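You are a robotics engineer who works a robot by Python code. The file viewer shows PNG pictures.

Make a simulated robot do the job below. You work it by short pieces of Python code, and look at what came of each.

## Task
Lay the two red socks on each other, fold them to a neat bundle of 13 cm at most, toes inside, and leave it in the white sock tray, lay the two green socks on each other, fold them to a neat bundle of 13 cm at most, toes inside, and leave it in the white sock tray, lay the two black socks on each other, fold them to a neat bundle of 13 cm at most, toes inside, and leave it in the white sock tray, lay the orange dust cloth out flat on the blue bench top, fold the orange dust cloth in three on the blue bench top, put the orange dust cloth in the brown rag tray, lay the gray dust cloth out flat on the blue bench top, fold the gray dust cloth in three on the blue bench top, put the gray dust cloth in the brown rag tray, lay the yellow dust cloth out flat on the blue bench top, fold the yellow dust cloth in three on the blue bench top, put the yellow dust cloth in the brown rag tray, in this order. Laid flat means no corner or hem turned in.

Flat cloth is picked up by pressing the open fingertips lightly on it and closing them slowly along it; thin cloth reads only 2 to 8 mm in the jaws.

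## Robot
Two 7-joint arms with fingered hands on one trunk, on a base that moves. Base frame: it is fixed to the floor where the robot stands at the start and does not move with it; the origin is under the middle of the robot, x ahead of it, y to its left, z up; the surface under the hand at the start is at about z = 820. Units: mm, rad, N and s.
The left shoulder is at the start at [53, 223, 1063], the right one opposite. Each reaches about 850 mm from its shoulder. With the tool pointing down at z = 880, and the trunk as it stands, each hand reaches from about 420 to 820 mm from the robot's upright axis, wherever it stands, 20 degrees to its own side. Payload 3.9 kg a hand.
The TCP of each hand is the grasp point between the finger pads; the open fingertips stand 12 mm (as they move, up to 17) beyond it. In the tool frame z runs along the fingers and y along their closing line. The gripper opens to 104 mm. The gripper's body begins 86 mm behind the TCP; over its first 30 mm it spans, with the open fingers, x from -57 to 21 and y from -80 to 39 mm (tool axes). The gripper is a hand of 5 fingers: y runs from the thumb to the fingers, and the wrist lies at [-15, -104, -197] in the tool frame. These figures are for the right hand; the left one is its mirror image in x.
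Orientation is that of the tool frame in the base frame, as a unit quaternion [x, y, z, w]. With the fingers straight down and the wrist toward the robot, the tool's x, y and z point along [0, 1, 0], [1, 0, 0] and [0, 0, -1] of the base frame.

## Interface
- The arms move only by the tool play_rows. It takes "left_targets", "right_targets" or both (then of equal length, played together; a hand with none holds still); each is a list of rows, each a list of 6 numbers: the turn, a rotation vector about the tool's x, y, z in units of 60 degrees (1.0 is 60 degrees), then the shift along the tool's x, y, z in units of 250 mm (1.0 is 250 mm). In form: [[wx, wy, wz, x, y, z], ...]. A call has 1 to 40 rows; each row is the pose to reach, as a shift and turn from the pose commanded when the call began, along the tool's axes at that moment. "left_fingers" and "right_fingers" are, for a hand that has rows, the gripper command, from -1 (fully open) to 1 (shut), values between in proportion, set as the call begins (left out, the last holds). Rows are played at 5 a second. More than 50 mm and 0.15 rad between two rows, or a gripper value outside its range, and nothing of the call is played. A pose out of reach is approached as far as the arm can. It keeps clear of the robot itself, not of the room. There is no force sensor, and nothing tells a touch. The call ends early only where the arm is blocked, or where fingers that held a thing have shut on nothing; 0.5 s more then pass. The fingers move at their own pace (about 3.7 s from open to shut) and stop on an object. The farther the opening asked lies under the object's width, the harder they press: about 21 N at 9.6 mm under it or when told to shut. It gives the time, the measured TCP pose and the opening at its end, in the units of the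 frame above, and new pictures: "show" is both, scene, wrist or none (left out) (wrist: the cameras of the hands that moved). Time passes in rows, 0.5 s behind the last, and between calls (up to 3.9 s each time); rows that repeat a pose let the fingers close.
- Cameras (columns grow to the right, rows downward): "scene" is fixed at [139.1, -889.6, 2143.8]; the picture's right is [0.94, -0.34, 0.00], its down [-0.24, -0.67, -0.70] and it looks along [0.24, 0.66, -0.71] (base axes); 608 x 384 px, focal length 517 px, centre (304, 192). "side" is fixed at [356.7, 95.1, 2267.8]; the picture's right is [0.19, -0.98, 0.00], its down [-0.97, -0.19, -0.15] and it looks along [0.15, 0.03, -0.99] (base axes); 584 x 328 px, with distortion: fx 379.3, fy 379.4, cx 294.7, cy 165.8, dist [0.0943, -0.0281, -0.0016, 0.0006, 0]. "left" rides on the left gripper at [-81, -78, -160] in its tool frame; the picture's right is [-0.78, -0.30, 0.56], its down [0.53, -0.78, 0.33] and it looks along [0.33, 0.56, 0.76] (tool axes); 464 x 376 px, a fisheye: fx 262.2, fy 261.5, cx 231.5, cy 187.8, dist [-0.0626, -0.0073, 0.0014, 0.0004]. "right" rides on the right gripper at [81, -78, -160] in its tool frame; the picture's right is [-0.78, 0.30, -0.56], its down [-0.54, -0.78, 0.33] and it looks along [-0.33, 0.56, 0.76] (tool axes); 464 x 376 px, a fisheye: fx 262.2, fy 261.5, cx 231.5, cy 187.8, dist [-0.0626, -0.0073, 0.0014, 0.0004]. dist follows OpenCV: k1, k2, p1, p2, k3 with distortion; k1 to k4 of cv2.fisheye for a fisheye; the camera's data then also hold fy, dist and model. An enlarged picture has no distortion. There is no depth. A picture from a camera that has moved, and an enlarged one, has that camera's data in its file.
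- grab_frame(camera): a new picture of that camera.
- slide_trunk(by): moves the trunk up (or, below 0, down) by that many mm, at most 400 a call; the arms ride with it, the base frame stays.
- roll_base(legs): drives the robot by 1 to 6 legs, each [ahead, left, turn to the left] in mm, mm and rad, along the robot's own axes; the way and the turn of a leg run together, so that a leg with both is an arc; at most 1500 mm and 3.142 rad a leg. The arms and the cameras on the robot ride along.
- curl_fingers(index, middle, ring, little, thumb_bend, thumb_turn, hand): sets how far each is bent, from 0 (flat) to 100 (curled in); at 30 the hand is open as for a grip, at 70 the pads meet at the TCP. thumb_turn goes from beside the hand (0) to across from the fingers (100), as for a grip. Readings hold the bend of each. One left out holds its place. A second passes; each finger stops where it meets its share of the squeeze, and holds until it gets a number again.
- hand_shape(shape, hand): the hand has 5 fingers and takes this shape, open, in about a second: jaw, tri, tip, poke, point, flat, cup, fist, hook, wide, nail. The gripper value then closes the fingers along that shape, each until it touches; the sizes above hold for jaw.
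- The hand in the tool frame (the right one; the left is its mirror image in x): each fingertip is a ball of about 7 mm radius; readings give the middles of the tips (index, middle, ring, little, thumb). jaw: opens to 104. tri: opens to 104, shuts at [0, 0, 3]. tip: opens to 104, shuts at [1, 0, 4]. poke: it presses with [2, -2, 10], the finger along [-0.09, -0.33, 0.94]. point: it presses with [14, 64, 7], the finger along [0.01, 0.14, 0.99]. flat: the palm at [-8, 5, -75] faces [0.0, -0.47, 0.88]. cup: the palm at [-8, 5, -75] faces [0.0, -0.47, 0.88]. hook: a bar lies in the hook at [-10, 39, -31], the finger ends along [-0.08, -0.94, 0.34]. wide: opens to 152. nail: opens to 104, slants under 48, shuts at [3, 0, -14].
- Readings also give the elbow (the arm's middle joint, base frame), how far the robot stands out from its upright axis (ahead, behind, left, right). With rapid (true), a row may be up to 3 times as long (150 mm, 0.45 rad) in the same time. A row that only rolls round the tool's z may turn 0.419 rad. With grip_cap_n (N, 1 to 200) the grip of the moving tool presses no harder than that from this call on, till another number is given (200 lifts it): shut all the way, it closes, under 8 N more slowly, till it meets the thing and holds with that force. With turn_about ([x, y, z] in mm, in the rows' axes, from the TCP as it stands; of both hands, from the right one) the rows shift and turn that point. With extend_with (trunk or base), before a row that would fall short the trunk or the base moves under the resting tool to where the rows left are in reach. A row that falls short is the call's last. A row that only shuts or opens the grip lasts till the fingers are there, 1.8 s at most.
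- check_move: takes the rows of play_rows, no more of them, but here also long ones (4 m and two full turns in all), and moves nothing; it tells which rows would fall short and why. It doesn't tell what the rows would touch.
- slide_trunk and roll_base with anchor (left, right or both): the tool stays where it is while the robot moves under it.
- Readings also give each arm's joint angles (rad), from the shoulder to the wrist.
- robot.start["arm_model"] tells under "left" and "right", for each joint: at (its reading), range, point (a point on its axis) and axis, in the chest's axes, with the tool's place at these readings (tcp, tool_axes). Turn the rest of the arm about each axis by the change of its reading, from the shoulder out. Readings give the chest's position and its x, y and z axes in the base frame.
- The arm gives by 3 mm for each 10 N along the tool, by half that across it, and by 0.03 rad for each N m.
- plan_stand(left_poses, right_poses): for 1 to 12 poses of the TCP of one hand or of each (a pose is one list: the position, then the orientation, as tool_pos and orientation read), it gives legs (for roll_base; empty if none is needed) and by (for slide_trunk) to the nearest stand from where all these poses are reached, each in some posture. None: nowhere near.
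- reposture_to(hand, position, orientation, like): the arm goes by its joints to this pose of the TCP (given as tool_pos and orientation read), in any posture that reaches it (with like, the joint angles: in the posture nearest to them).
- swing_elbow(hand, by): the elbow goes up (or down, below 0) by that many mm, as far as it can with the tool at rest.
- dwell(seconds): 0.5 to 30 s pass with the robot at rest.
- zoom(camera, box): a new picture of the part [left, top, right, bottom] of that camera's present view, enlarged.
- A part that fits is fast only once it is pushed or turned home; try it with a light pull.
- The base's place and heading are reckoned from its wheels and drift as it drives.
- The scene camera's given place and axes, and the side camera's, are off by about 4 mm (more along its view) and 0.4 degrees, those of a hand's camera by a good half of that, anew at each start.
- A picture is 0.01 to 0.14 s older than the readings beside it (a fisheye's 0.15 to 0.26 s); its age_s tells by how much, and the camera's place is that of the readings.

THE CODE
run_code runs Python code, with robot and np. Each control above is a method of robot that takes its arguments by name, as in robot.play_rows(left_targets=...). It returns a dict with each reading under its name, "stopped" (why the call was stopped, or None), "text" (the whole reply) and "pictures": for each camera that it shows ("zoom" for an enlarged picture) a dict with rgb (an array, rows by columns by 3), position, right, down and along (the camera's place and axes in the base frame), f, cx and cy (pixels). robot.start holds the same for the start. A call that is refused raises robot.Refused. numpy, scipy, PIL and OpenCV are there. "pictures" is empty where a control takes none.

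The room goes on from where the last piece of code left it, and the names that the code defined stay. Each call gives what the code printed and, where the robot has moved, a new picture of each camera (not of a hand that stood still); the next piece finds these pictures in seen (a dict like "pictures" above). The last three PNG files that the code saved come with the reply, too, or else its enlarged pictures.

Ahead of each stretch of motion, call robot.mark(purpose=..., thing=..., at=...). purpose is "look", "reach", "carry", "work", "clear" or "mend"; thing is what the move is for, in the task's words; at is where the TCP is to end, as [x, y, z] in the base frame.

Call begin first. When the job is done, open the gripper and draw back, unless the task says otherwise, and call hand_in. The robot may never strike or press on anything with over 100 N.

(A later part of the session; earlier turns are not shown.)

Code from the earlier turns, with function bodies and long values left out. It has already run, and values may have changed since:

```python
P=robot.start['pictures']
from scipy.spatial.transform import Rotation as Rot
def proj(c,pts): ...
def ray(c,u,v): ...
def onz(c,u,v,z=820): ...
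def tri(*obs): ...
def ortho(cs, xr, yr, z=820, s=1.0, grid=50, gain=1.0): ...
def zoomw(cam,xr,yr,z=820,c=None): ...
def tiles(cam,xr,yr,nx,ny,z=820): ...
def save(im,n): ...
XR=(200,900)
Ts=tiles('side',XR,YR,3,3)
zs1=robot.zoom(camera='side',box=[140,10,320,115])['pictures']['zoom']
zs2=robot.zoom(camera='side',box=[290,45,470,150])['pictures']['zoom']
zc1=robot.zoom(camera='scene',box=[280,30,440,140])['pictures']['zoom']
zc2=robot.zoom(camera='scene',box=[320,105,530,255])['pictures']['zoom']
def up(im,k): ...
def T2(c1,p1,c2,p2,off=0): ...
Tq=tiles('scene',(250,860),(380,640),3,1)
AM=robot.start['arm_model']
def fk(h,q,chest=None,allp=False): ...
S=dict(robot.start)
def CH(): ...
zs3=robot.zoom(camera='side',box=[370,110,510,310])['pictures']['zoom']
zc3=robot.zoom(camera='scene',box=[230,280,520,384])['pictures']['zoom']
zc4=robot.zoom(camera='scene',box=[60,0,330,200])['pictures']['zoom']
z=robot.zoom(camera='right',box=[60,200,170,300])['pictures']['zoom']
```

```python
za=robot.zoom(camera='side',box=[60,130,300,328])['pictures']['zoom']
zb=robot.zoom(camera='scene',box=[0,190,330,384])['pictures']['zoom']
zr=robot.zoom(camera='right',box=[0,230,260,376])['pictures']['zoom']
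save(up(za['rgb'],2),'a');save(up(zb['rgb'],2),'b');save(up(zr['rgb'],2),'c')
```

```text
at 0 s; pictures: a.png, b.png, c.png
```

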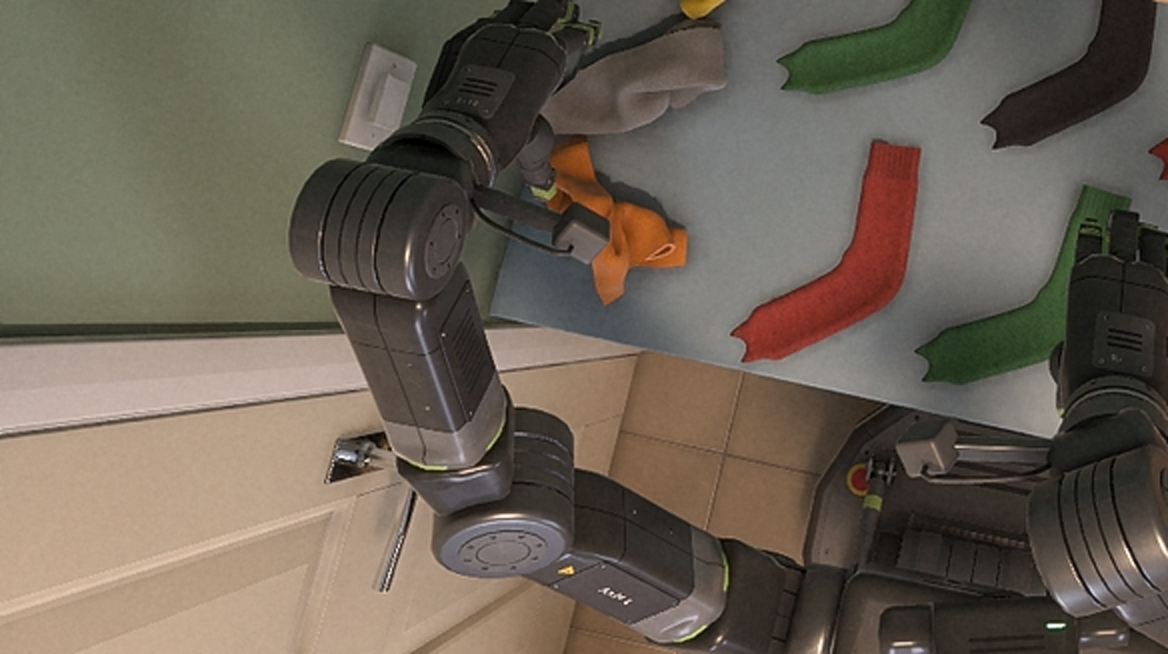

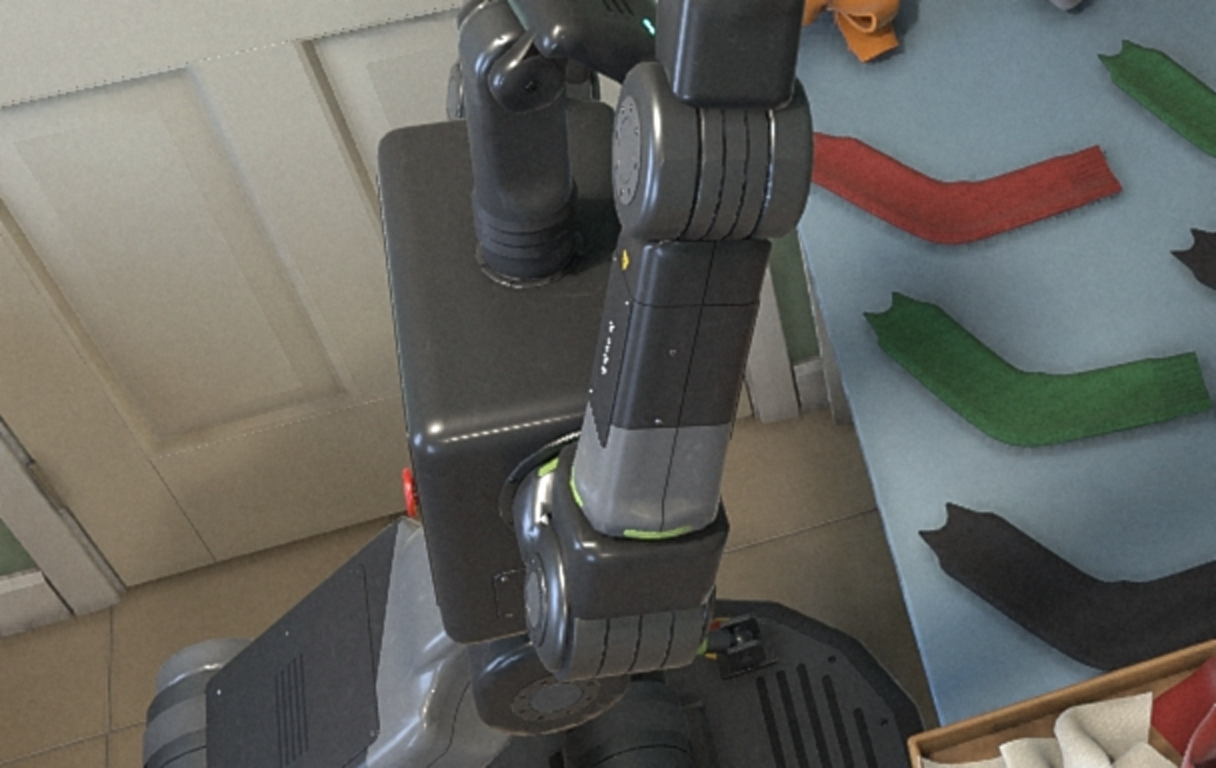

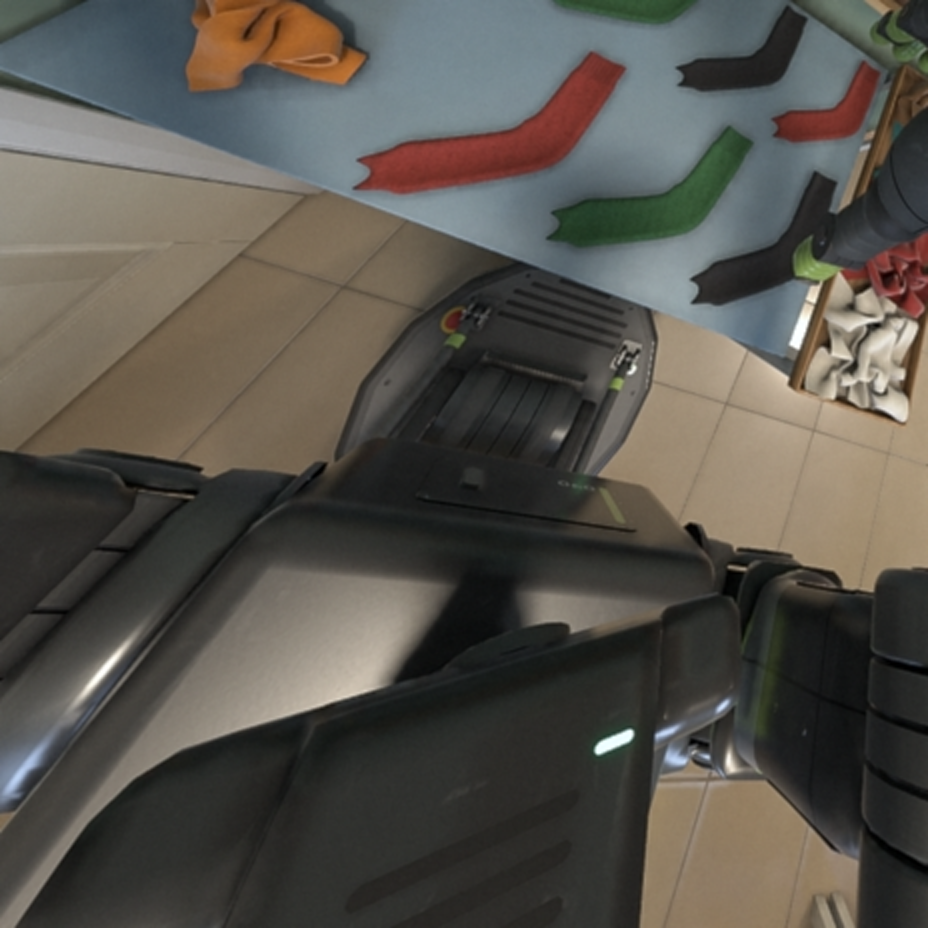

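```python
print('handle end',T2(za,(383,590),zc4,(297,555)))
print('door bottom',onz(za,640/2,355/2,0),onz(za,567/2,650/2,0), 'base edge',onz(za,895/2,405/2,200),onz(za,806/2,560/2,200))
print('switch',T2(za,(373,43),zc4,(799,213)))
from scipy.optimize import least_squares
R0=np.array([[0,1,0],[1,0,0],[0,0,-1.]]).T
def ori(yaw=0,pitch=0,roll=0):
    # yaw: heading of tool y; pitch>0: fingers point forward (along heading); roll>0: fingers point toward tool +x (left at yaw 0)
    return Rot.from_euler('z',yaw,degrees=True).as_matrix()@R0@Rot.from_euler('y',roll,degrees=True).as_matrix()@Rot.from_euler('x',-pitch,degrees=True).as_matrix()
print(ori(0,20,0)[:,2],ori(0,0,20)[:,2])
def ik(h,p,R,q0,chest=None,pref=None,w=1.0):
    lo,hi=np.array(AM[h]['range']).T; q0=np.clip(q0,lo+1e-3,hi-1e-3); pref=q0 if pref is None else np.array(pref)
    def f(q):
        t,Rt=fk(h,q,chest)
        return np.r_[t-p,200*Rot.from_matrix(Rt@R.T).as_rotvec(),w*(q-pref)]
    r=least_squares(f,q0,bounds=(lo,hi),max_nfev=60); e=f(r.x)
    return r.x,np.linalg.norm(e[:3]),np.linalg.norm(e[3:6])/200
QN={'left':[0.3,0.6,0.3,1.6,0,-1,0],'right':[0.3,0.6,0.3,1.6,0,-1,0]}
for h,y in(('left',200),('right',-200)):
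    sols=[]
    rng=np.random.default_rng(0)
    for k in range(12):
        q0=np.array([0.3,0.6,rng.uniform(-1,1),1.6,rng.uniform(-2.5,2.5),rng.choice([-1,1]),rng.uniform(-2.8,2.8)])
        q,e,er=ik(h,np.array([520,y,950]),ori(),q0,pref=q0,w=.3)
        if e<1: print(h,q.round(2),fk(h,q,allp=True)[2][3].round())
```

```text
handle end (array([  -1.9,  578.3, 1016. ]), [3.4, 3.4])
door bottom [182.66901534 627.31451409   0.        ] [-3.21403209e+02  6.36595210e+02  4.54747351e-13] base edge [199.22781972 163.52615815 200.        ] [-59.93108204 253.29689175 200.        ]
switch (array([ 480.5,  614.1, 1235.3]), [3.3, 3.3])
[ 0.34202014  0.         -0.93969262] [ 0.          0.34202014 -0.93969262]
left [ 1.38  0.78 -0.84  2.01 -2.19  1.76 -2.23] [287. 442. 993.]
left [ 1.27  0.7  -0.69  2.01  0.87 -1.85  0.84] [293. 424. 965.]
left [-0.42  2.56  0.53  2.01  1.51 -0.69  1.29] [ 217.  395. 1290.]
left [ 1.14  0.53 -0.47  2.01  0.69 -2.01  0.68] [303. 380. 920.]
left [ 1.35  0.76 -0.81  2.01 -2.21  1.78 -2.24] [288. 439. 988.]
left [ 1.51  0.85 -1.02  2.01  1.03 -1.66  0.99] [ 280.  457. 1026.]
left [ 1.14  0.53 -0.47  2.01  0.69 -2.01  0.68] [303. 380. 920.]
left [-0.41  2.57  0.52  2.01  1.52 -0.69  1.29] [ 217.  393. 1291.]
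left [ 1.14  0.53 -0.47  2.01  0.69 -2.01  0.68] [303. 380. 920.]
right [ 1.38  0.78 -0.84  2.01 -2.19  1.76 -2.23] [ 287. -442.  993.]
right [ 1.27  0.69 -0.68  2.01  0.86 -1.86  0.84] [ 293. -423.  963.]
right [-0.42  2.56  0.53  2.01  1.51 -0.69  1.29] [ 218. -395. 1290.]
right [ 1.14  0.53 -0.47  2.01  0.69 -2.01  0.67] [ 303. -380.  920.]
right [ 1.35  0.76 -0.81  2.01 -2.21  1.78 -2.24] [ 288. -439.  988.]
right [ 1.51  0.85 -1.02  2.01  1.03 -1.66  0.98] [ 280. -457. 1026.]
right [ 1.14  0.53 -0.47  2.01  0.69 -2.01  0.67] [ 303. -380.  920.]
right [-0.41  2.57  0.52  2.01  1.52 -0.69  1.29] [ 217. -393. 1291.]
right [ 1.14  0.53 -0.47  2.01  0.69 -2.01  0.67] [ 303. -380.  920.]
at 0 s; pictures: none, as the robot has not moved
```

```python
def handpts(h,p,R):
    L=np.array([[6,66,10],[-50,64,-12],[-28,67,5],[0,-68,8],[81,-78,-160],[105,-78,-160],[-57,39,-86],[21,39,-86],[-57,-80,-100],[21,-80,-100]],float)
    if h=='left': L[:,0]*=-1
    return L@R.T+p
def simjoint(h,q0,q1,chest=None,n=11):
    q0=np.array(q0);q1=np.array(q1);p0=fk(h,q0,chest)[0];p1=fk(h,q1,chest)[0]
    for s in np.linspace(0,1,n):
        p,R,pts,_=fk(h,q0+(q1-q0)*s,chest,True); hp=handpts(h,p,R)
        d=np.linalg.norm(np.cross(p-p0,(p1-p0)/np.linalg.norm(p1-p0)))
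        print(round(s,1),'tcp',p.round(),'dev',round(d),'elb',pts[3].round(),'wr',pts[5].round(),'hand xmax',hp[:,0].max().round(),'y',hp[:,1].min().round(),hp[:,1].max().round())
cp,cR=CH(); ch=(cp+[0,-80,0],cR)
qL,e,er=ik('left',np.array([520,60,930]),ori(-45),[1.3,0.7,-0.7,2.0,0.87,-1.85,0.84],ch,w=.5);print(qL.round(2),e,er)
simjoint('left',S['left_joint angles'],qL,ch)
qR,e,er=ik('right',np.array([560,-240,930]),ori(10),[1.3,0.7,-0.7,2.0,0.87,-1.85,0.84],ch,w=.5);print(qR.round(2),e,er)
simjoint('right',S['right_joint angles'],qR,ch)
qR2,e,er=ik('right',np.array([560,-240,930]),ori(10),[1.3,0.7,-0.7,2.0,-2.2,1.85,-2.2],ch,w=.5);print(qR2.round(2),e,er)
simjoint('right',S['right_joint angles'],qR2,ch)
```

```text
[ 1.21  0.63 -0.64  1.86  1.19 -1.6   0.12] 0.0007573709779702259 7.44236481179463e-06
0.0 tcp [ 442.  316. 1375.] dev 0 elb [ 166.  307. 1324.] wr [ 338.  331. 1573.] hand xmax 509.0 y 211.0 373.0
0.1 tcp [ 400.  419. 1347.] dev 110 elb [ 122.  360. 1300.] wr [ 293.  416. 1544.] hand xmax 466.0 y 303.0 483.0
0.2 tcp [ 362.  501. 1289.] dev 218 elb [  85.  405. 1259.] wr [ 262.  493. 1489.] hand xmax 426.0 y 386.0 572.0
0.3 tcp [ 340.  555. 1208.] dev 308 elb [  62.  439. 1206.] wr [ 251.  553. 1414.] hand xmax 403.0 y 448.0 632.0
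0.4 tcp [ 341.  574. 1117.] dev 370 elb [  56.  461. 1145.] wr [ 264.  586. 1326.] hand xmax 403.0 y 480.0 656.0
0.5 tcp [ 365.  556. 1028.] dev 395 elb [  67.  470. 1082.] wr [ 299.  587. 1239.] hand xmax 427.0 y 474.0 640.0
0.6 tcp [407. 502. 955.] dev 378 elb [  96.  466. 1026.] wr [ 351.  551. 1166.] hand xmax 469.0 y 430.0 584.0
0.7 tcp [457. 417. 908.] dev 323 elb [138. 449. 980.] wr [ 407.  480. 1117.] hand xmax 521.0 y 353.0 498.0
0.8 tcp [501. 308. 892.] dev 235 elb [190. 419. 950.] wr [ 452.  380. 1098.] hand xmax 576.0 y 253.0 399.0
0.9 tcp [525. 186. 902.] dev 123 elb [246. 378. 938.] wr [ 472.  264. 1104.] hand xmax 606.0 y 144.0 281.0
1.0 tcp [520.  60. 930.] dev 0 elb [298. 327. 945.] wr [ 457.  144. 1127.] hand xmax 601.0 y 9.0 157.0
[ 1.29  0.6  -0.76  1.84  0.86 -1.69  0.67] 0.0003546255787429364 1.5793231306323572e-06
0.0 tcp [ 368.  -70. 1410.] dev 0 elb [ 168. -242. 1365.] wr [ 263.  -86. 1606.] hand xmax 435.0 y -127.0 34.0
0.1 tcp [ 414.   20. 1391.] dev 103 elb [ 216. -265. 1346.] wr [ 334.  -93. 1566.] hand xmax 482.0 y -84.0 38.0
0.2 tcp [ 424.   88. 1408.] dev 165 elb [ 260. -290. 1318.] wr [ 391. -104. 1518.] hand xmax 491.0 y -42.0 115.0
0.3 tcp [ 440.  106. 1455.] dev 183 elb [ 298. -314. 1282.] wr [ 435. -117. 1467.] hand xmax 516.0 y -62.0 144.0
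0.4 tcp [ 488.   73. 1498.] dev 190 elb [ 328. -338. 1240.] wr [ 467. -133. 1414.] hand xmax 575.0 y -114.0 128.0
0.5 tcp [ 569.    6. 1496.] dev 230 elb [ 349. -362. 1192.] wr [ 489. -153. 1361.] hand xmax 617.0 y -143.0 75.0
0.6 tcp [ 655.  -68. 1430.] dev 275 elb [ 360. -386. 1143.] wr [ 501. -175. 1308.] hand xmax 665.0 y -150.0 -2.0
0.7 tcp [ 709. -131. 1311.] dev 280 elb [ 362. -410. 1092.] wr [ 503. -199. 1258.] hand xmax 727.0 y -209.0 -70.0
0.8 tcp [ 710. -175. 1167.] dev 228 elb [ 354. -433. 1044.] wr [ 496. -224. 1211.] hand xmax 751.0 y -253.0 -119.0
0.9 tcp [ 656. -208. 1032.] dev 127 elb [ 336. -456.  999.] wr [ 482. -249. 1167.] hand xmax 722.0 y -285.0 -133.0
1.0 tcp [ 560. -240.  930.] dev 0 elb [ 311. -478.  960.] wr [ 460. -273. 1127.] hand xmax 632.0 y -310.0 -150.0
[ 1.31  0.62 -0.8   1.84 -2.27  1.67 -2.45] 0.00042061517201338823 1.954962308154402e-06
0.0 tcp [ 368.  -70. 1410.] dev 0 elb [ 168. -242. 1365.] wr [ 263.  -86. 1606.] hand xmax 435.0 y -127.0 34.0
0.1 tcp [ 422.  -83. 1362.] dev 33 elb [ 216. -266. 1346.] wr [ 333.  -94. 1567.] hand xmax 489.0 y -139.0 25.0
0.2 tcp [ 467.  -96. 1310.] dev 56 elb [ 259. -291. 1319.] wr [ 390. -105. 1520.] hand xmax 535.0 y -152.0 13.0
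0.3 tcp [ 503. -109. 1255.] dev 71 elb [ 296. -315. 1283.] wr [ 435. -119. 1468.] hand xmax 573.0 y -166.0 -1.0
0.4 tcp [ 531. -122. 1201.] dev 79 elb [ 326. -340. 1242.] wr [ 467. -136. 1415.] hand xmax 603.0 y -182.0 -17.0
0.5 tcp [ 551. -137. 1148.] dev 80 elb [ 347. -365. 1195.] wr [ 489. -156. 1362.] hand xmax 625.0 y -200.0 -36.0
0.6 tcp [ 565. -153. 1096.] dev 75 elb [ 359. -390. 1146.] wr [ 501. -178. 1309.] hand xmax 639.0 y -219.0 -57.0
0.7 tcp [ 573. -171. 1048.] dev 65 elb [ 360. -414. 1096.] wr [ 503. -201. 1259.] hand xmax 647.0 y -240.0 -80.0
0.8 tcp [ 574. -192. 1004.] dev 48 elb [ 352. -437. 1049.] wr [ 497. -226. 1211.] hand xmax 648.0 y -263.0 -103.0
0.9 tcp [ 570. -215.  964.] dev 27 elb [ 335. -460. 1005.] wr [ 482. -250. 1167.] hand xmax 643.0 y -286.0 -127.0
1.0 tcp [ 560. -240.  930.] dev 0 elb [ 311. -482.  966.] wr [ 460. -273. 1127.] hand xmax 632.0 y -310.0 -150.0
at 0 s; pictures: none, as the robot has not moved
```

```python
save(ortho([P['right']],(-200,500),(-500,700),z=200,gain=1.6),'a')
save(ortho([P['scene']],(-400,600),(-300,800),z=0,gain=1.6,s=.8),'b')
from scipy.optimize import minimize
def pathinfo(h,qs,chest,n=9):
    out=[];devs=[]
    for a,b in zip(qs[:-1],qs[1:]):
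        a=np.array(a);b=np.array(b);seg=[fk(h,a+(b-a)*s,chest,True) for s in np.linspace(0,1,n)]
        p0,p1=seg[0][0],seg[-1][0];u=p1-p0
        devs.append(max(np.linalg.norm(x[0]-(p0+u*np.clip((x[0]-p0)@u/(u@u),0,1))) for x in seg)); out+=seg
    return out,devs
def viacost(qv,h,q0,q1,chest):
    seg,devs=pathinfo(h,[q0,qv,q1],chest,7)
    tp=np.array([s[0] for s in seg]); L=np.linalg.norm(np.diff(tp,axis=0),axis=1).sum()
    c=L+sum(5*max(0,d-140) for d in devs)+100*(np.abs(qv-q0).max()+np.abs(qv-q1).max())
    for p,R,pts,_ in seg:
        hp=handpts(h,p,R)
        for a in hp:
            if 1100<a[2]<1300: c+=3*max(0,a[0]-590)
            c+=3*max(0,a[0]-760)+3*max(0,a[1]-520)+3*max(0,900-a[2])+3*max(0,260-a[0])
        c+=3*max(0,pts[5][1]-480)+3*max(0,230-pts[5][0])
        if h=='right': c+=2*max(0,hp[:,1].max()-chest[0][1]-130)
    return c
ch=(cp+[0,-80,0],cR)
qL,e,er=ik('left',np.array([520,-20,900]),ori(-52),[1.3,0.7,-0.7,2.0,0.87,-1.85,0.84],ch,w=.5);print(qL.round(2),e,er)
qR,e,er=ik('right',np.array([600,-260,920]),ori(10),[1.3,0.7,-0.7,2.0,0.87,-1.85,0.84],ch,w=.5);print(qR.round(2),e,er)
VIA={}
for h,q1 in(('left',qL),('right',qR)):
    q0=np.array(S[h+'_joint angles']); b=np.array(AM[h]['range'])+[0.08,-0.08]
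    r=minimize(viacost,(q0+q1)/2,args=(h,q0,q1,ch),method='Powell',bounds=b,options={'maxfev':1200})
    VIA[h]=r.x; print(h,r.x.round(2),r.fun); simjoint(h,q0,r.x,ch,6); simjoint(h,r.x,q1,ch,6)
```

```text
[ 1.22  0.47 -0.77  1.81  1.12 -1.53  0.1 ] 0.0008431209121719809 7.4101302670388096e-06
[ 1.3   0.59 -0.77  1.68  0.85 -1.6   0.56] 0.0006667046066159163 3.017277874601245e-06
left [ 0.43  1.65  0.3   1.79  2.49 -0.69  1.16] 1039.8233088809839
0.0 tcp [ 442.  316. 1375.] dev 0 elb [ 166.  307. 1324.] wr [ 338.  331. 1573.] hand xmax 509.0 y 211.0 373.0
0.2 tcp [ 450.  346. 1368.] dev 31 elb [ 125.  357. 1302.] wr [ 311.  379. 1540.] hand xmax 517.0 y 260.0 423.0
0.4 tcp [ 459.  357. 1345.] dev 53 elb [  90.  400. 1265.] wr [ 297.  420. 1485.] hand xmax 525.0 y 308.0 452.0
0.6 tcp [ 467.  343. 1316.] dev 59 elb [  66.  433. 1216.] wr [ 295.  446. 1415.] hand xmax 532.0 y 313.0 451.0
0.8 tcp [ 470.  304. 1291.] dev 41 elb [  56.  457. 1160.] wr [ 302.  445. 1337.] hand xmax 535.0 y 273.0 412.0
1.0 tcp [ 461.  249. 1279.] dev 0 elb [  62.  469. 1101.] wr [ 313.  416. 1262.] hand xmax 528.0 y 226.0 399.0
0.0 tcp [ 461.  249. 1279.] dev 0 elb [  62.  469. 1101.] wr [ 313.  416. 1262.] hand xmax 528.0 y 226.0 399.0
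0.2 tcp [ 485.  250. 1162.] dev 70 elb [  92.  467. 1028.] wr [ 347.  425. 1186.] hand xmax 552.0 y 230.0 379.0
0.4 tcp [ 506.  205. 1055.] dev 95 elb [141. 445. 970.] wr [ 395.  386. 1123.] hand xmax 573.0 y 195.0 317.0
0.6 tcp [517. 131. 971.] dev 83 elb [202. 405. 932.] wr [ 443.  306. 1088.] hand xmax 592.0 y 104.0 259.0
0.8 tcp [520.  51. 918.] dev 48 elb [266. 348. 920.] wr [ 472.  196. 1082.] hand xmax 602.0 y 7.0 176.0
1.0 tcp [520. -20. 900.] dev 0 elb [321. 280. 932.] wr [ 467.   72. 1097.] hand xmax 599.0 y -76.0 78.0
right [ 1.1   1.25 -1.06  2.33  0.65  0.18 -1.22] 1087.9280756754254
0.0 tcp [ 368.  -70. 1410.] dev 0 elb [ 168. -242. 1365.] wr [ 263.  -86. 1606.] hand xmax 435.0 y -127.0 34.0
0.2 tcp [ 428.  -24. 1319.] dev 82 elb [ 270. -332. 1308.] wr [ 419. -153. 1502.] hand xmax 506.0 y -140.0 6.0
0.4 tcp [ 426.  -24. 1281.] dev 88 elb [ 324. -420. 1207.] wr [ 498. -222. 1357.] hand xmax 521.0 y -164.0 22.0
0.6 tcp [ 441.  -78. 1264.] dev 53 elb [ 314. -500. 1098.] wr [ 499. -287. 1209.] hand xmax 588.0 y -227.0 -22.0
0.8 tcp [ 471. -144. 1198.] dev 50 elb [ 247. -564. 1021.] wr [ 435. -336. 1089.] hand xmax 554.0 y -291.0 -82.0
1.0 tcp [ 452. -179. 1063.] dev 0 elb [ 156. -609. 1002.] wr [ 329. -361. 1019.] hand xmax 486.0 y -319.0 -115.0
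0.0 tcp [ 452. -179. 1063.] dev 0 elb [ 156. -609. 1002.] wr [ 329. -361. 1019.] hand xmax 486.0 y -319.0 -115.0
0.2 tcp [ 536. -202. 1028.] dev 35 elb [ 191. -591.  986.] wr [ 369. -351. 1034.] hand xmax 560.0 y -313.0 -135.0
0.4 tcp [ 593. -231.  993.] dev 48 elb [ 225. -568.  974.] wr [ 407. -339. 1053.] hand xmax 613.0 y -324.0 -165.0
0.6 tcp [ 620. -253.  961.] dev 43 elb [ 257. -541.  966.] wr [ 441. -325. 1074.] hand xmax 669.0 y -339.0 -197.0
0.8 tcp [ 620. -263.  935.] dev 25 elb [ 287. -509.  962.] wr [ 472. -310. 1096.] hand xmax 691.0 y -343.0 -200.0
1.0 tcp [ 600. -260.  920.] dev 0 elb [ 314. -475.  962.] wr [ 500. -293. 1117.] hand xmax 672.0 y -330.0 -170.0
at 0 s; pictures: a.png, b.png
```

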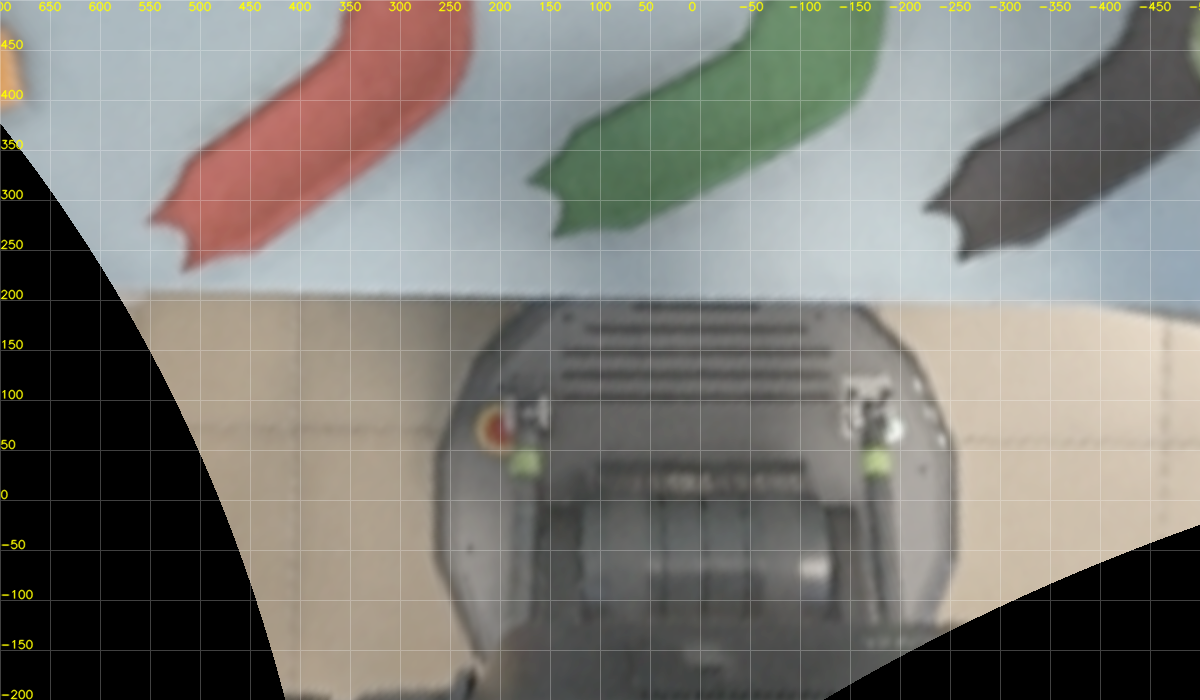

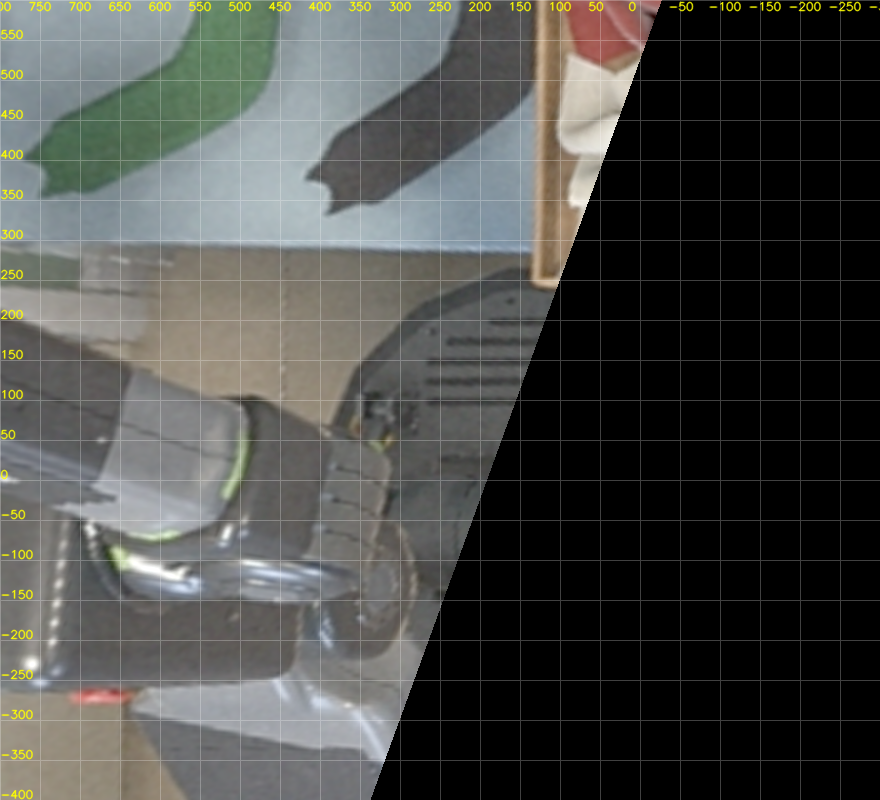

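```python
ch=(cp+[0,-70,0],cR)
qL,e,er=ik('left',np.array([560,-80,900]),ori(-54),[1.35,0.5,-1.0,1.7,1.2,-1.45,0.2],ch,w=.5);print(qL.round(2),e,er)
qR,e,er=ik('right',np.array([640,-240,915]),ori(10),[1.55,0.75,-1.25,1.5,1.2,-1.45,0.8],ch,w=.5);print(qR.round(2),e,er)
def viacost2(qv,h,q0,q1,chest):
    c=viacost(qv,h,q0,q1,chest)
    seg,_=pathinfo(h,[q0,qv,q1],chest,7)
    for p,R,pts,_ in seg:
        c+=3*max(0,(1010 if h=='right' else 935)-pts[3][2])
    return c
for h,q1 in(('left',qL),('right',qR)):
    q0=np.array(S[h+'_joint angles']); b=np.array(AM[h]['range'])+[0.08,-0.08]
    r=minimize(viacost2,VIA[h],args=(h,q0,q1,ch),method='Nelder-Mead',bounds=b,options={'maxfev':700})
    VIA[h]=r.x; print(h,r.x.round(2),r.fun); simjoint(h,q0,r.x,ch,6); simjoint(h,r.x,q1,ch,6)

from scipy.interpolate import PchipInterpolator
from scipy.spatial.transform import Slerp
CMD={}
def meas(h): return np.array(S[h+'_tool_pos'],float),Rot.from_quat(S[h+'_orientation']).as_matrix()
def sync(*hs):
    for h in hs or ('left','right'): CMD[h]=meas(h)
def ypr(R):
    M=R0.T@Rot.from_euler('z',0).as_matrix()@R
    best=least_squares(lambda a:Rot.from_matrix(ori(*a).T@R).as_rotvec(),[np.degrees(np.arctan2(R[1,1],R[0,1])),0,0]).x
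    return best.round(1)
def upd(r,quiet=False):
    for k,v in r.items():
        if k not in('pictures',): S[k]=v
    if r.get('stopped'): print('STOPPED',r['stopped'])
    if not quiet: show()
    return r
def show():
    for h in('left','right'):
        p,R=meas(h); print(h,p,'ypr',ypr(R),'w',S[h+'_width'],'q',np.round(S[h+'_joint angles'],2),'elb',S[h+'_elbow'], ('err',(p-CMD[h][0]).round(1)) if h in CMD else '')
    print('t',S['t'],'base',S['robot x, y, heading'],'chest',S['chest position'],np.round(np.degrees(np.arcsin(-S['chest axes'][0][2])),1),S['trunk travel left (down, up)'])
def repo(h,p,R,q):
    r=robot.reposture_to(hand=h,position=[float(x) for x in p],orientation=Rot.from_matrix(R).as_quat().tolist(),like=[float(x) for x in q])
    upd(r,True); CMD[h]=(np.array(p,float),R); show(); return r
def mark(purpose,thing,at): robot.mark(purpose=purpose,thing=thing,at=[float(round(x,1)) for x in at])
sync()
```

```text
[ 1.41  0.34 -1.01  1.54  1.17 -1.36  0.1 ] 0.0003730531660020382 1.593746012979514e-06
[ 1.61  0.64 -1.25  1.49  1.08 -1.3   0.65] 0.0002073965833758124 1.0397787925095955e-06
left [ 0.47  1.66  0.05  1.99  2.75 -0.39  1.46] 1090.7992146530673
0.0 tcp [ 442.  326. 1375.] dev 0 elb [ 166.  317. 1324.] wr [ 338.  341. 1573.] hand xmax 509.0 y 221.0 383.0
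0.2 tcp [ 462.  344. 1363.] dev 29 elb [ 124.  367. 1302.] wr [ 320.  382. 1532.] hand xmax 529.0 y 263.0 424.0
0.4 tcp [ 479.  340. 1331.] dev 50 elb [  89.  410. 1265.] wr [ 317.  419. 1464.] hand xmax 545.0 y 313.0 442.0
0.6 tcp [ 489.  313. 1294.] dev 53 elb [  65.  444. 1215.] wr [ 322.  437. 1375.] hand xmax 555.0 y 280.0 423.0
0.8 tcp [ 490.  267. 1262.] dev 35 elb [  55.  467. 1158.] wr [ 330.  423. 1279.] hand xmax 555.0 y 239.0 403.0
1.0 tcp [ 479.  212. 1239.] dev 0 elb [  62.  479. 1099.] wr [ 330.  373. 1192.] hand xmax 540.0 y 192.0 405.0
0.0 tcp [ 479.  212. 1239.] dev 0 elb [  62.  479. 1099.] wr [ 330.  373. 1192.] hand xmax 540.0 y 192.0 405.0
0.2 tcp [ 498.  208. 1158.] dev 51 elb [  99.  475. 1021.] wr [ 368.  388. 1132.] hand xmax 563.0 y 197.0 387.0
0.4 tcp [ 523.  152. 1067.] dev 68 elb [161. 447. 963.] wr [ 423.  352. 1083.] hand xmax 589.0 y 141.0 307.0
0.6 tcp [540.  66. 986.] dev 55 elb [234. 396. 937.] wr [ 479.  267. 1061.] hand xmax 611.0 y 39.0 196.0
0.8 tcp [549. -19. 925.] dev 30 elb [304. 327. 943.] wr [ 514.  148. 1070.] hand xmax 630.0 y -64.0 114.0
1.0 tcp [560. -80. 900.] dev 0 elb [356. 245. 978.] wr [ 511.   13. 1097.] hand xmax 638.0 y -137.0 18.0
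right [ 1.48  1.19 -1.31  2.24  0.62  0.19 -0.71] 1041.0107637485287
0.0 tcp [ 368.  -60. 1410.] dev 0 elb [ 168. -232. 1365.] wr [ 263.  -76. 1606.] hand xmax 435.0 y -117.0 44.0
0.2 tcp [ 424.  -14. 1339.] dev 73 elb [ 251. -318. 1324.] wr [ 394. -139. 1523.] hand xmax 491.0 y -125.0 8.0
0.4 tcp [ 427.   -5. 1306.] dev 86 elb [ 302. -402. 1247.] wr [ 472. -203. 1401.] hand xmax 515.0 y -141.0 31.0
0.6 tcp [ 444.  -43. 1290.] dev 62 elb [ 307. -479. 1157.] wr [ 487. -261. 1267.] hand xmax 587.0 y -196.0 5.0
0.8 tcp [ 480. -102. 1226.] dev 51 elb [ 266. -543. 1079.] wr [ 445. -308. 1147.] hand xmax 552.0 y -254.0 -44.0
1.0 tcp [ 473. -149. 1091.] dev 0 elb [ 191. -590. 1035.] wr [ 360. -339. 1060.] hand xmax 515.0 y -282.0 -87.0
0.0 tcp [ 473. -149. 1091.] dev 0 elb [ 191. -590. 1035.] wr [ 360. -339. 1060.] hand xmax 515.0 y -282.0 -87.0
0.2 tcp [ 558. -172. 1053.] dev 37 elb [ 222. -573. 1033.] wr [ 401. -331. 1069.] hand xmax 582.0 y -289.0 -106.0
0.4 tcp [ 616. -198. 1012.] dev 50 elb [ 252. -552. 1032.] wr [ 440. -320. 1079.] hand xmax 642.0 y -305.0 -135.0
0.6 tcp [ 646. -220.  972.] dev 44 elb [ 279. -529. 1033.] wr [ 477. -307. 1089.] hand xmax 701.0 y -317.0 -167.0
0.8 tcp [ 653. -235.  938.] dev 25 elb [ 304. -503. 1036.] wr [ 510. -291. 1101.] hand xmax 725.0 y -319.0 -175.0
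1.0 tcp [ 640. -240.  915.] dev 0 elb [ 325. -475. 1041.] wr [ 540. -273. 1112.] hand xmax 712.0 y -310.0 -150.0
at 0 s; pictures: none, as the robot has not moved
```

```python
mark('reach','red socks',[640,-240,915])
upd(robot.roll_base(legs=[[0,-70,0]])); sync()
p,R=fk('right',VIA['right']); repo('right',p,R,VIA['right'])
if np.abs(np.array(S['right_joint angles'])-VIA['right']).max()<0.3:
    repo('right',[640,-240,915],ori(10),qR)
```

```text
left [ 443.4  327.5 1373.4] ypr [ 0.1 -0.1 -0.2] w 103.6 q [-0.23  2.56  1.13  0.61  1.93 -1.87 -0.02] elb [167.0, 315.0, 1324.0] ('err', array([ -0.2, -70.2,  -0.4]))
right [ 368.8  -57.7 1408.4] ypr [ 0.1  0.1 -0.1] w 103.6 q [ 2.93 -0.13 -1.6   0.47 -1.21  2.01 -2.46] elb [168.0, -232.0, 1364.0] ('err', array([ -0.4, -70. ,  -0.2]))
t 1.7 base [-3.7, -73.5, -0.001] chest [14.1, -69.9, 1068.8] 8.7 [-186.0, 205.0]
Traceback (most recent call last):
  File "code12", line 4, in <module>
    p,R=fk('right',VIA['right']); repo('right',p,R,VIA['right'])
                                  ~~~~^^^^^^^^^^^^^^^^^^^^^^^^^^
  File "code11", line 37, in repo
    r=robot.reposture_to(hand=h,position=[float(x) for x in p],orientation=Rot.from_matrix(R).as_quat().tolist(),like=[float(x) for x in q])
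Refused: it found no way there; nothing moved
at 2 s; pictures: scene, right, left, side
```

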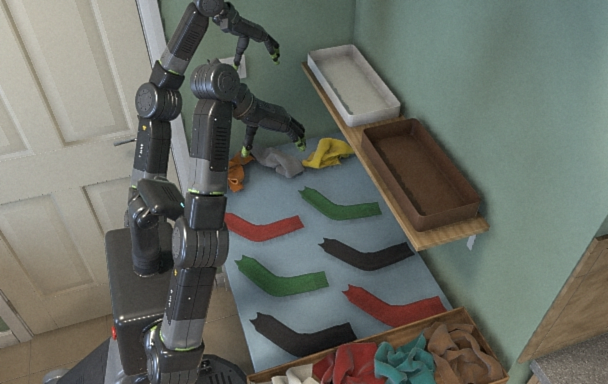

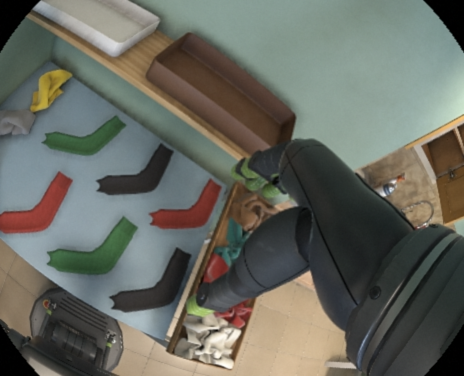

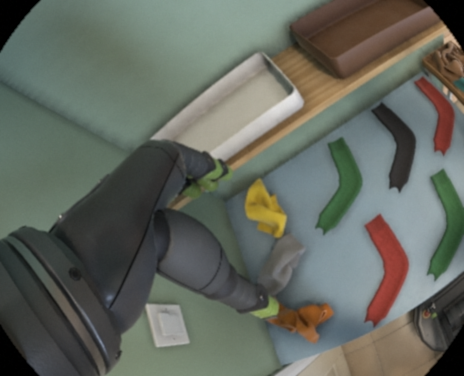

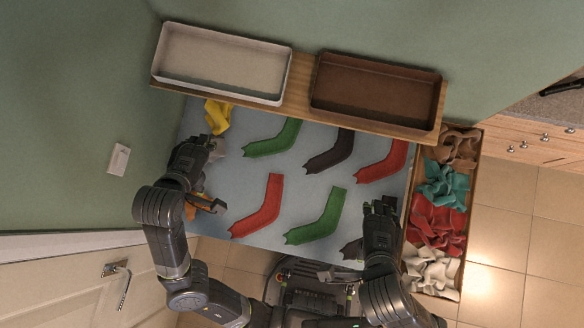

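```python
mark('reach','red socks',[560,-80,900])
p,R=fk('left',VIA['left']); print(p,ypr(R))
try:
    repo('left',p,R,VIA['left'])
except robot.Refused as e: print('refused',e)
```

```text
[ 478.50355726  210.54788059 1238.94083126] [ -40.2   48.5 -134.4]
refused it found no way there; nothing moved
at 2 s; pictures: scene, side
```

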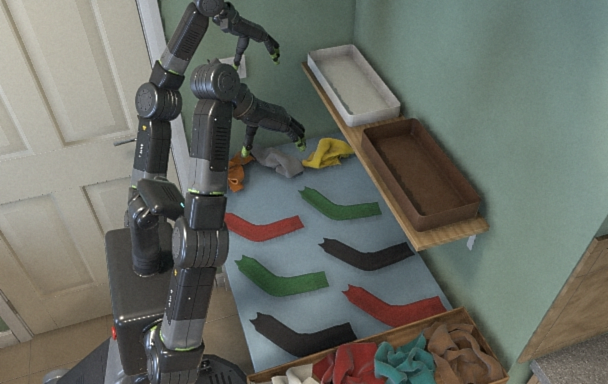

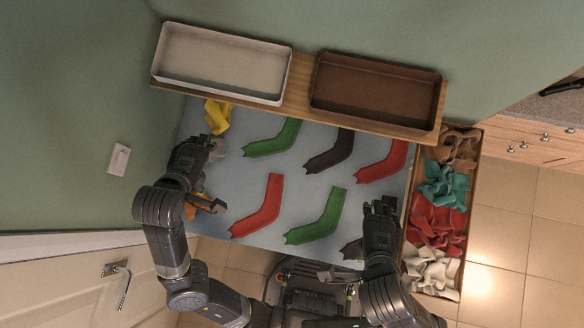

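```python
def torow(h,p,R,base=None):
    p0,Rc=base or CMD[h]
    return [float(x) for x in np.r_[Rot.from_matrix(Rc.T@R).as_rotvec()/np.radians(60),Rc.T@(np.asarray(p,float)-p0)/250]]
def chk(**kw):
    a={h+'_targets':[torow(h,p,R) for p,R in v] for h,v in kw.items()}
    r=robot.check_move(**a); print(r['text']); return r
r=chk(left=[([450,300,1200],ori(-10)),([450,250,1050],ori(-20)),([500,100,950],ori(-40)),([560,-80,900],ori(-54))])
r=chk(right=[([420,-100,1250],ori(0)),([470,-180,1100],ori(0)),([560,-220,950],ori(10)),([640,-240,915],ori(10)),([762,-236,825],ori(10))])
print({k:v for k,v in r.items() if k!='text'})
```

```text
left hand would fall short: row 4 (row 4: joint 1, 2 at its end (1 is at the shoulder); short by 53.0 mm and 0.07 rad; another posture of the arm reaches the last pose; with extend_with the robot looks for a place from which the rows are in reach)
left fingertips at the last pose, as now bent (base frame): [[589.0, -132.0, 897.0], [603.0, -123.0, 896.0], [617.0, -114.0, 900.0], [628.0, -102.0, 919.0], [525.0, -34.0, 899.0]]
every row is in reach
right fingertips at the last pose, as now bent (base frame): [[817.0, -222.0, 823.0], [821.0, -238.0, 822.0], [824.0, -255.0, 826.0], [825.0, -270.0, 845.0], [703.0, -248.0, 824.0]]
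{'stopped': None, 'every row is in reach': '', 'right fingertips at the last pose, as now bent (base frame)': [[817.0, -222.0, 823.0], [821.0, -238.0, 822.0], [824.0, -255.0, 826.0], [825.0, -270.0, 845.0], [703.0, -248.0, 824.0]], 'pictures': {}}
at 2 s; pictures: scene, side
```

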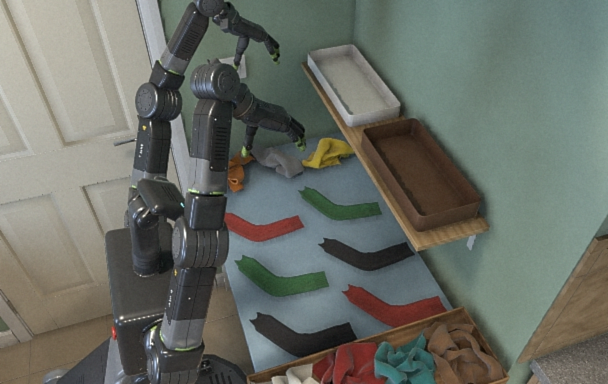

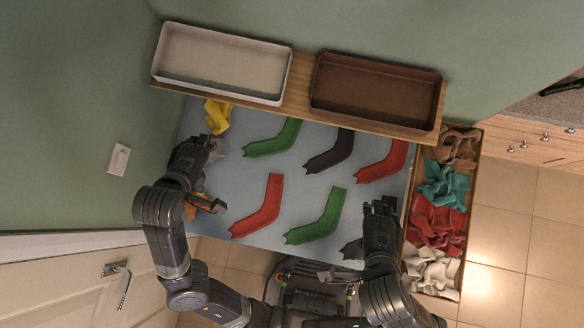

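```python
def cur(h): 
    p,R=CMD[h]; return np.r_[p,ypr6(R,h)]
LASTY={'left':np.zeros(3),'right':np.zeros(3)}
def ypr6(R,h):
    return least_squares(lambda a:Rot.from_matrix(ori(*a).T@R).as_rotvec(),LASTY[h]).x
def full(w,prev):
    w=list(w); return np.array([prev[i] if (i>=len(w) or w[i] is None) else w[i] for i in range(6)],float)
def plan(wps,v=40,wv=0.13,ease=True,minrows=2):
    # wps: {hand:[ [x,y,z,yaw,pitch,roll],... ]}; v may be a list per segment
    W={}
    for h,l in wps.items():
        a=[cur(h)]
        for w in l: a.append(full(w,a[-1]))
        W[h]=np.array(a)
    n=len(next(iter(W.values())))-1; vs=np.broadcast_to(v,(n,))
    def ang(a,b): return Rot.from_matrix(ori(*a[3:]).T@ori(*b[3:])).magnitude()
    dt=[max(max(np.linalg.norm(a[i+1,:3]-a[i,:3])/vs[i],np.radians(np.linalg.norm(a[i+1,3:]-a[i,3:]))/wv*.9,ang(a[i],a[i+1])/wv,0.3) for a in W.values()) for i in range(n)]
    T=np.r_[0,np.cumsum(dt)]
    sp={h:PchipInterpolator(T,a) for h,a in W.items()}
    N=max(minrows,int(np.ceil(T[-1]+(1.5 if ease else 0))))
    while True:
        inc=np.ones(N)
        if ease and N>3: inc[0]=.55; inc[-1]=.4; inc[-2]=.8
        ts=np.cumsum(inc)/inc.sum()*T[-1]
        out={h:sp[h](ts) for h in W}; ok=True
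        for h,a in out.items():
            b=np.vstack([W[h][0],a])
            if max(np.linalg.norm(np.diff(b[:,:3],axis=0),axis=1))>48.5 or max(ang(b[i],b[i+1]) for i in range(N))>0.146: ok=False
        if ok: return out
        N+=1
def playrows(rows,fing=None,quiet=False,**kw):
    N=len(next(iter(rows.values()))); r=None
    for s in range(0,N,40):
        a={h+'_targets':[torow(h,w[:3],ori(*w[3:])) for w in v[s:s+40]] for h,v in rows.items()}
        for h,g in (fing or {}).items(): a[h+'_fingers']=float(g)
        r=robot.play_rows(**a,**kw); upd(r,True)
        if r.get('stopped'):
            print(r['text'][:600]); sync(*rows); show(); raise RuntimeError('stopped')
        for h,v in rows.items():
            w=v[s:s+40][-1]; CMD[h]=(np.array(w[:3]),ori(*w[3:])); LASTY[h]=np.array(w[3:])
    if not quiet: show()
    return r
def gw(w): return float(np.clip(1-2*w/104,-1,1))   # gripper value for an opening
def go(L=None,R=None,v=40,wv=0.13,wl=None,wr=None,hold=0,check=True,quiet=False,ease=True,**kw):
    wps={h:x for h,x in(('left',L),('right',R)) if x is not None}
    rows=plan(wps,v,wv,ease)
    if hold: rows={h:np.vstack([a]+[a[-1:]]*hold) for h,a in rows.items()}
    fing={h:gw(w) for h,w in(('left',wl),('right',wr)) if w is not None}
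    if check:
        k=max(1,int(np.ceil(len(next(iter(rows.values())))/39)))
        c=robot.check_move(**{h+'_targets':[torow(h,w[:3],ori(*w[3:])) for w in list(a[::-1][::k][::-1])] for h,a in rows.items()})
        if 'fall short' in c['text']:
            print(c['text']); raise RuntimeError('out of reach')
    return playrows(rows,fing,quiet,**kw)
def dry(L=None,R=None,v=40):
    rows=plan({h:x for h,x in(('left',L),('right',R)) if x is not None},v)
    k=max(1,int(np.ceil(len(next(iter(rows.values())))/39)))
    c=robot.check_move(**{h+'_targets':[torow(h,w[:3],ori(*w[3:])) for w in list(a[::-1][::k][::-1])] for h,a in rows.items()})
    print(len(next(iter(rows.values()))),'rows:',c['text'].split('\n')[0] if 'fall short' not in c['text'] else [l for l in c['text'].split('\n') if 'short' in l])
sync()
mark('reach','red socks',[430,220,1000])
go(L=[[430,220,1000,-20,0,0]],R=[[450,-200,1020,10,0,0]],wl=60,wr=60)
```

```text
left [ 429.8  218.6 1001.5] ypr [-19.7  -0.1   0.2] w 60.7 q [-0.4   1.82  0.93  2.15  1.67 -1.17  0.48] elb [114.0, 464.0, 1140.0] ('err', array([-0.2, -1.4,  1.5]))
right [ 449.4 -202.2 1020.7] ypr [10.   0.   0.2] w 60.4 q [ 2.42  0.81 -1.82  2.14 -1.62  1.28 -1.96] elb [241.0, -520.0, 1213.0] ('err', array([-0.6, -2.2,  0.7]))
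t 5.5 base [-3.7, -73.3, -0.001] chest [14.5, -71.4, 1068.7] 8.7 [-186.0, 205.0]
at 5 s; pictures: scene, right, left, side
```

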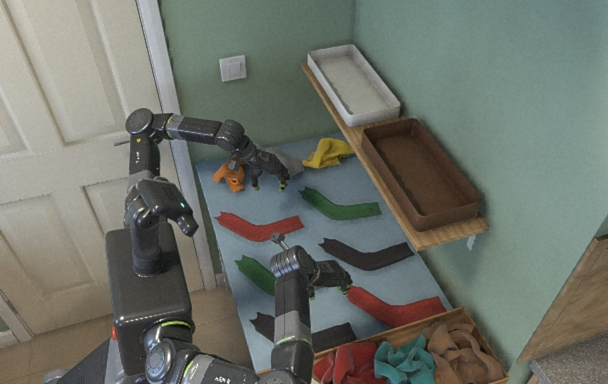

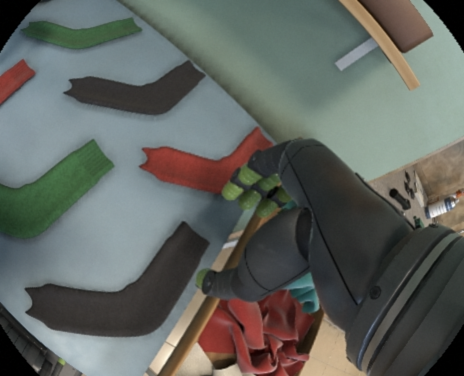

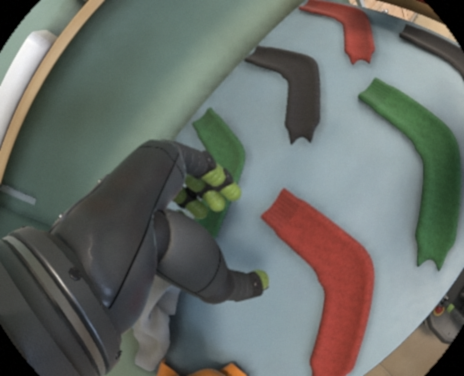

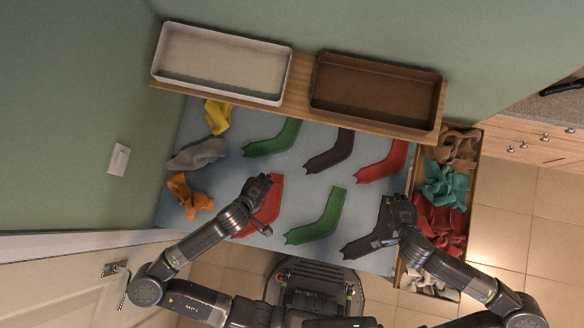

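```python
qL,e,er=ik('left',np.array([540,-50,920]),ori(-54),[1.6,0.5,-1.3,1.7,1.3,-1.3,0.3],w=.5);print(qL.round(2),e,er)
simjoint('left',S['left_joint angles'],qL)
Ts2=tiles('side',XR,(-320,640),3,3)
zR=robot.zoom(camera='right',box=[120,90,300,270])['pictures']['zoom']
zL=robot.zoom(camera='left',box=[230,150,430,376])['pictures']['zoom']
save(ortho([seen['right'],zR],(450,880),(-360,50),z=824,s=2,gain=1.3),'a')
save(ortho([seen['left'],zL],(230,600),(100,400),z=824,s=2,gain=1.3),'b')
save(ortho(Ts2,(230,800),(-340,400),z=824,s=1.5,gain=1.3),'c')
```

```text
[ 1.59  0.52 -1.23  1.67  1.37 -1.22  0.18] 0.00016660843078565682 1.8597897483842032e-06
0.0 tcp [ 429.  217. 1003.] dev 0 elb [ 114.  463. 1141.] wr [ 336.  265. 1201.] hand xmax 506.0 y 143.0 297.0
0.1 tcp [434. 265. 995.] dev 30 elb [  85.  473. 1109.] wr [ 332.  316. 1188.] hand xmax 507.0 y 191.0 345.0
0.2 tcp [439. 294. 976.] dev 59 elb [  72.  477. 1068.] wr [ 332.  355. 1163.] hand xmax 509.0 y 228.0 377.0
0.3 tcp [448. 300. 951.] dev 85 elb [  74.  475. 1025.] wr [ 341.  377. 1131.] hand xmax 518.0 y 249.0 389.0
0.4 tcp [465. 282. 925.] dev 105 elb [ 94. 466. 986.] wr [ 361.  378. 1099.] hand xmax 535.0 y 251.0 381.0
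0.5 tcp [486. 243. 906.] dev 113 elb [127. 451. 955.] wr [ 391.  358. 1073.] hand xmax 560.0 y 220.0 351.0
0.6 tcp [508. 187. 897.] dev 106 elb [172. 429. 938.] wr [ 426.  317. 1059.] hand xmax 585.0 y 157.0 303.0
0.7 tcp [525. 122. 897.] dev 86 elb [221. 402. 937.] wr [ 459.  259. 1060.] hand xmax 606.0 y 83.0 243.0
0.8 tcp [535.  55. 903.] dev 56 elb [271. 370. 954.] wr [ 483.  190. 1074.] hand xmax 617.0 y 9.0 176.0
0.9 tcp [538.  -4. 912.] dev 25 elb [314. 334. 987.] wr [ 493.  116. 1095.] hand xmax 620.0 y -57.0 109.0
1.0 tcp [540. -50. 920.] dev 0 elb [ 346.  296. 1033.] wr [ 491.   43. 1117.] hand xmax 618.0 y -107.0 48.0
at 5 s; pictures: a.png, b.png, c.png
```

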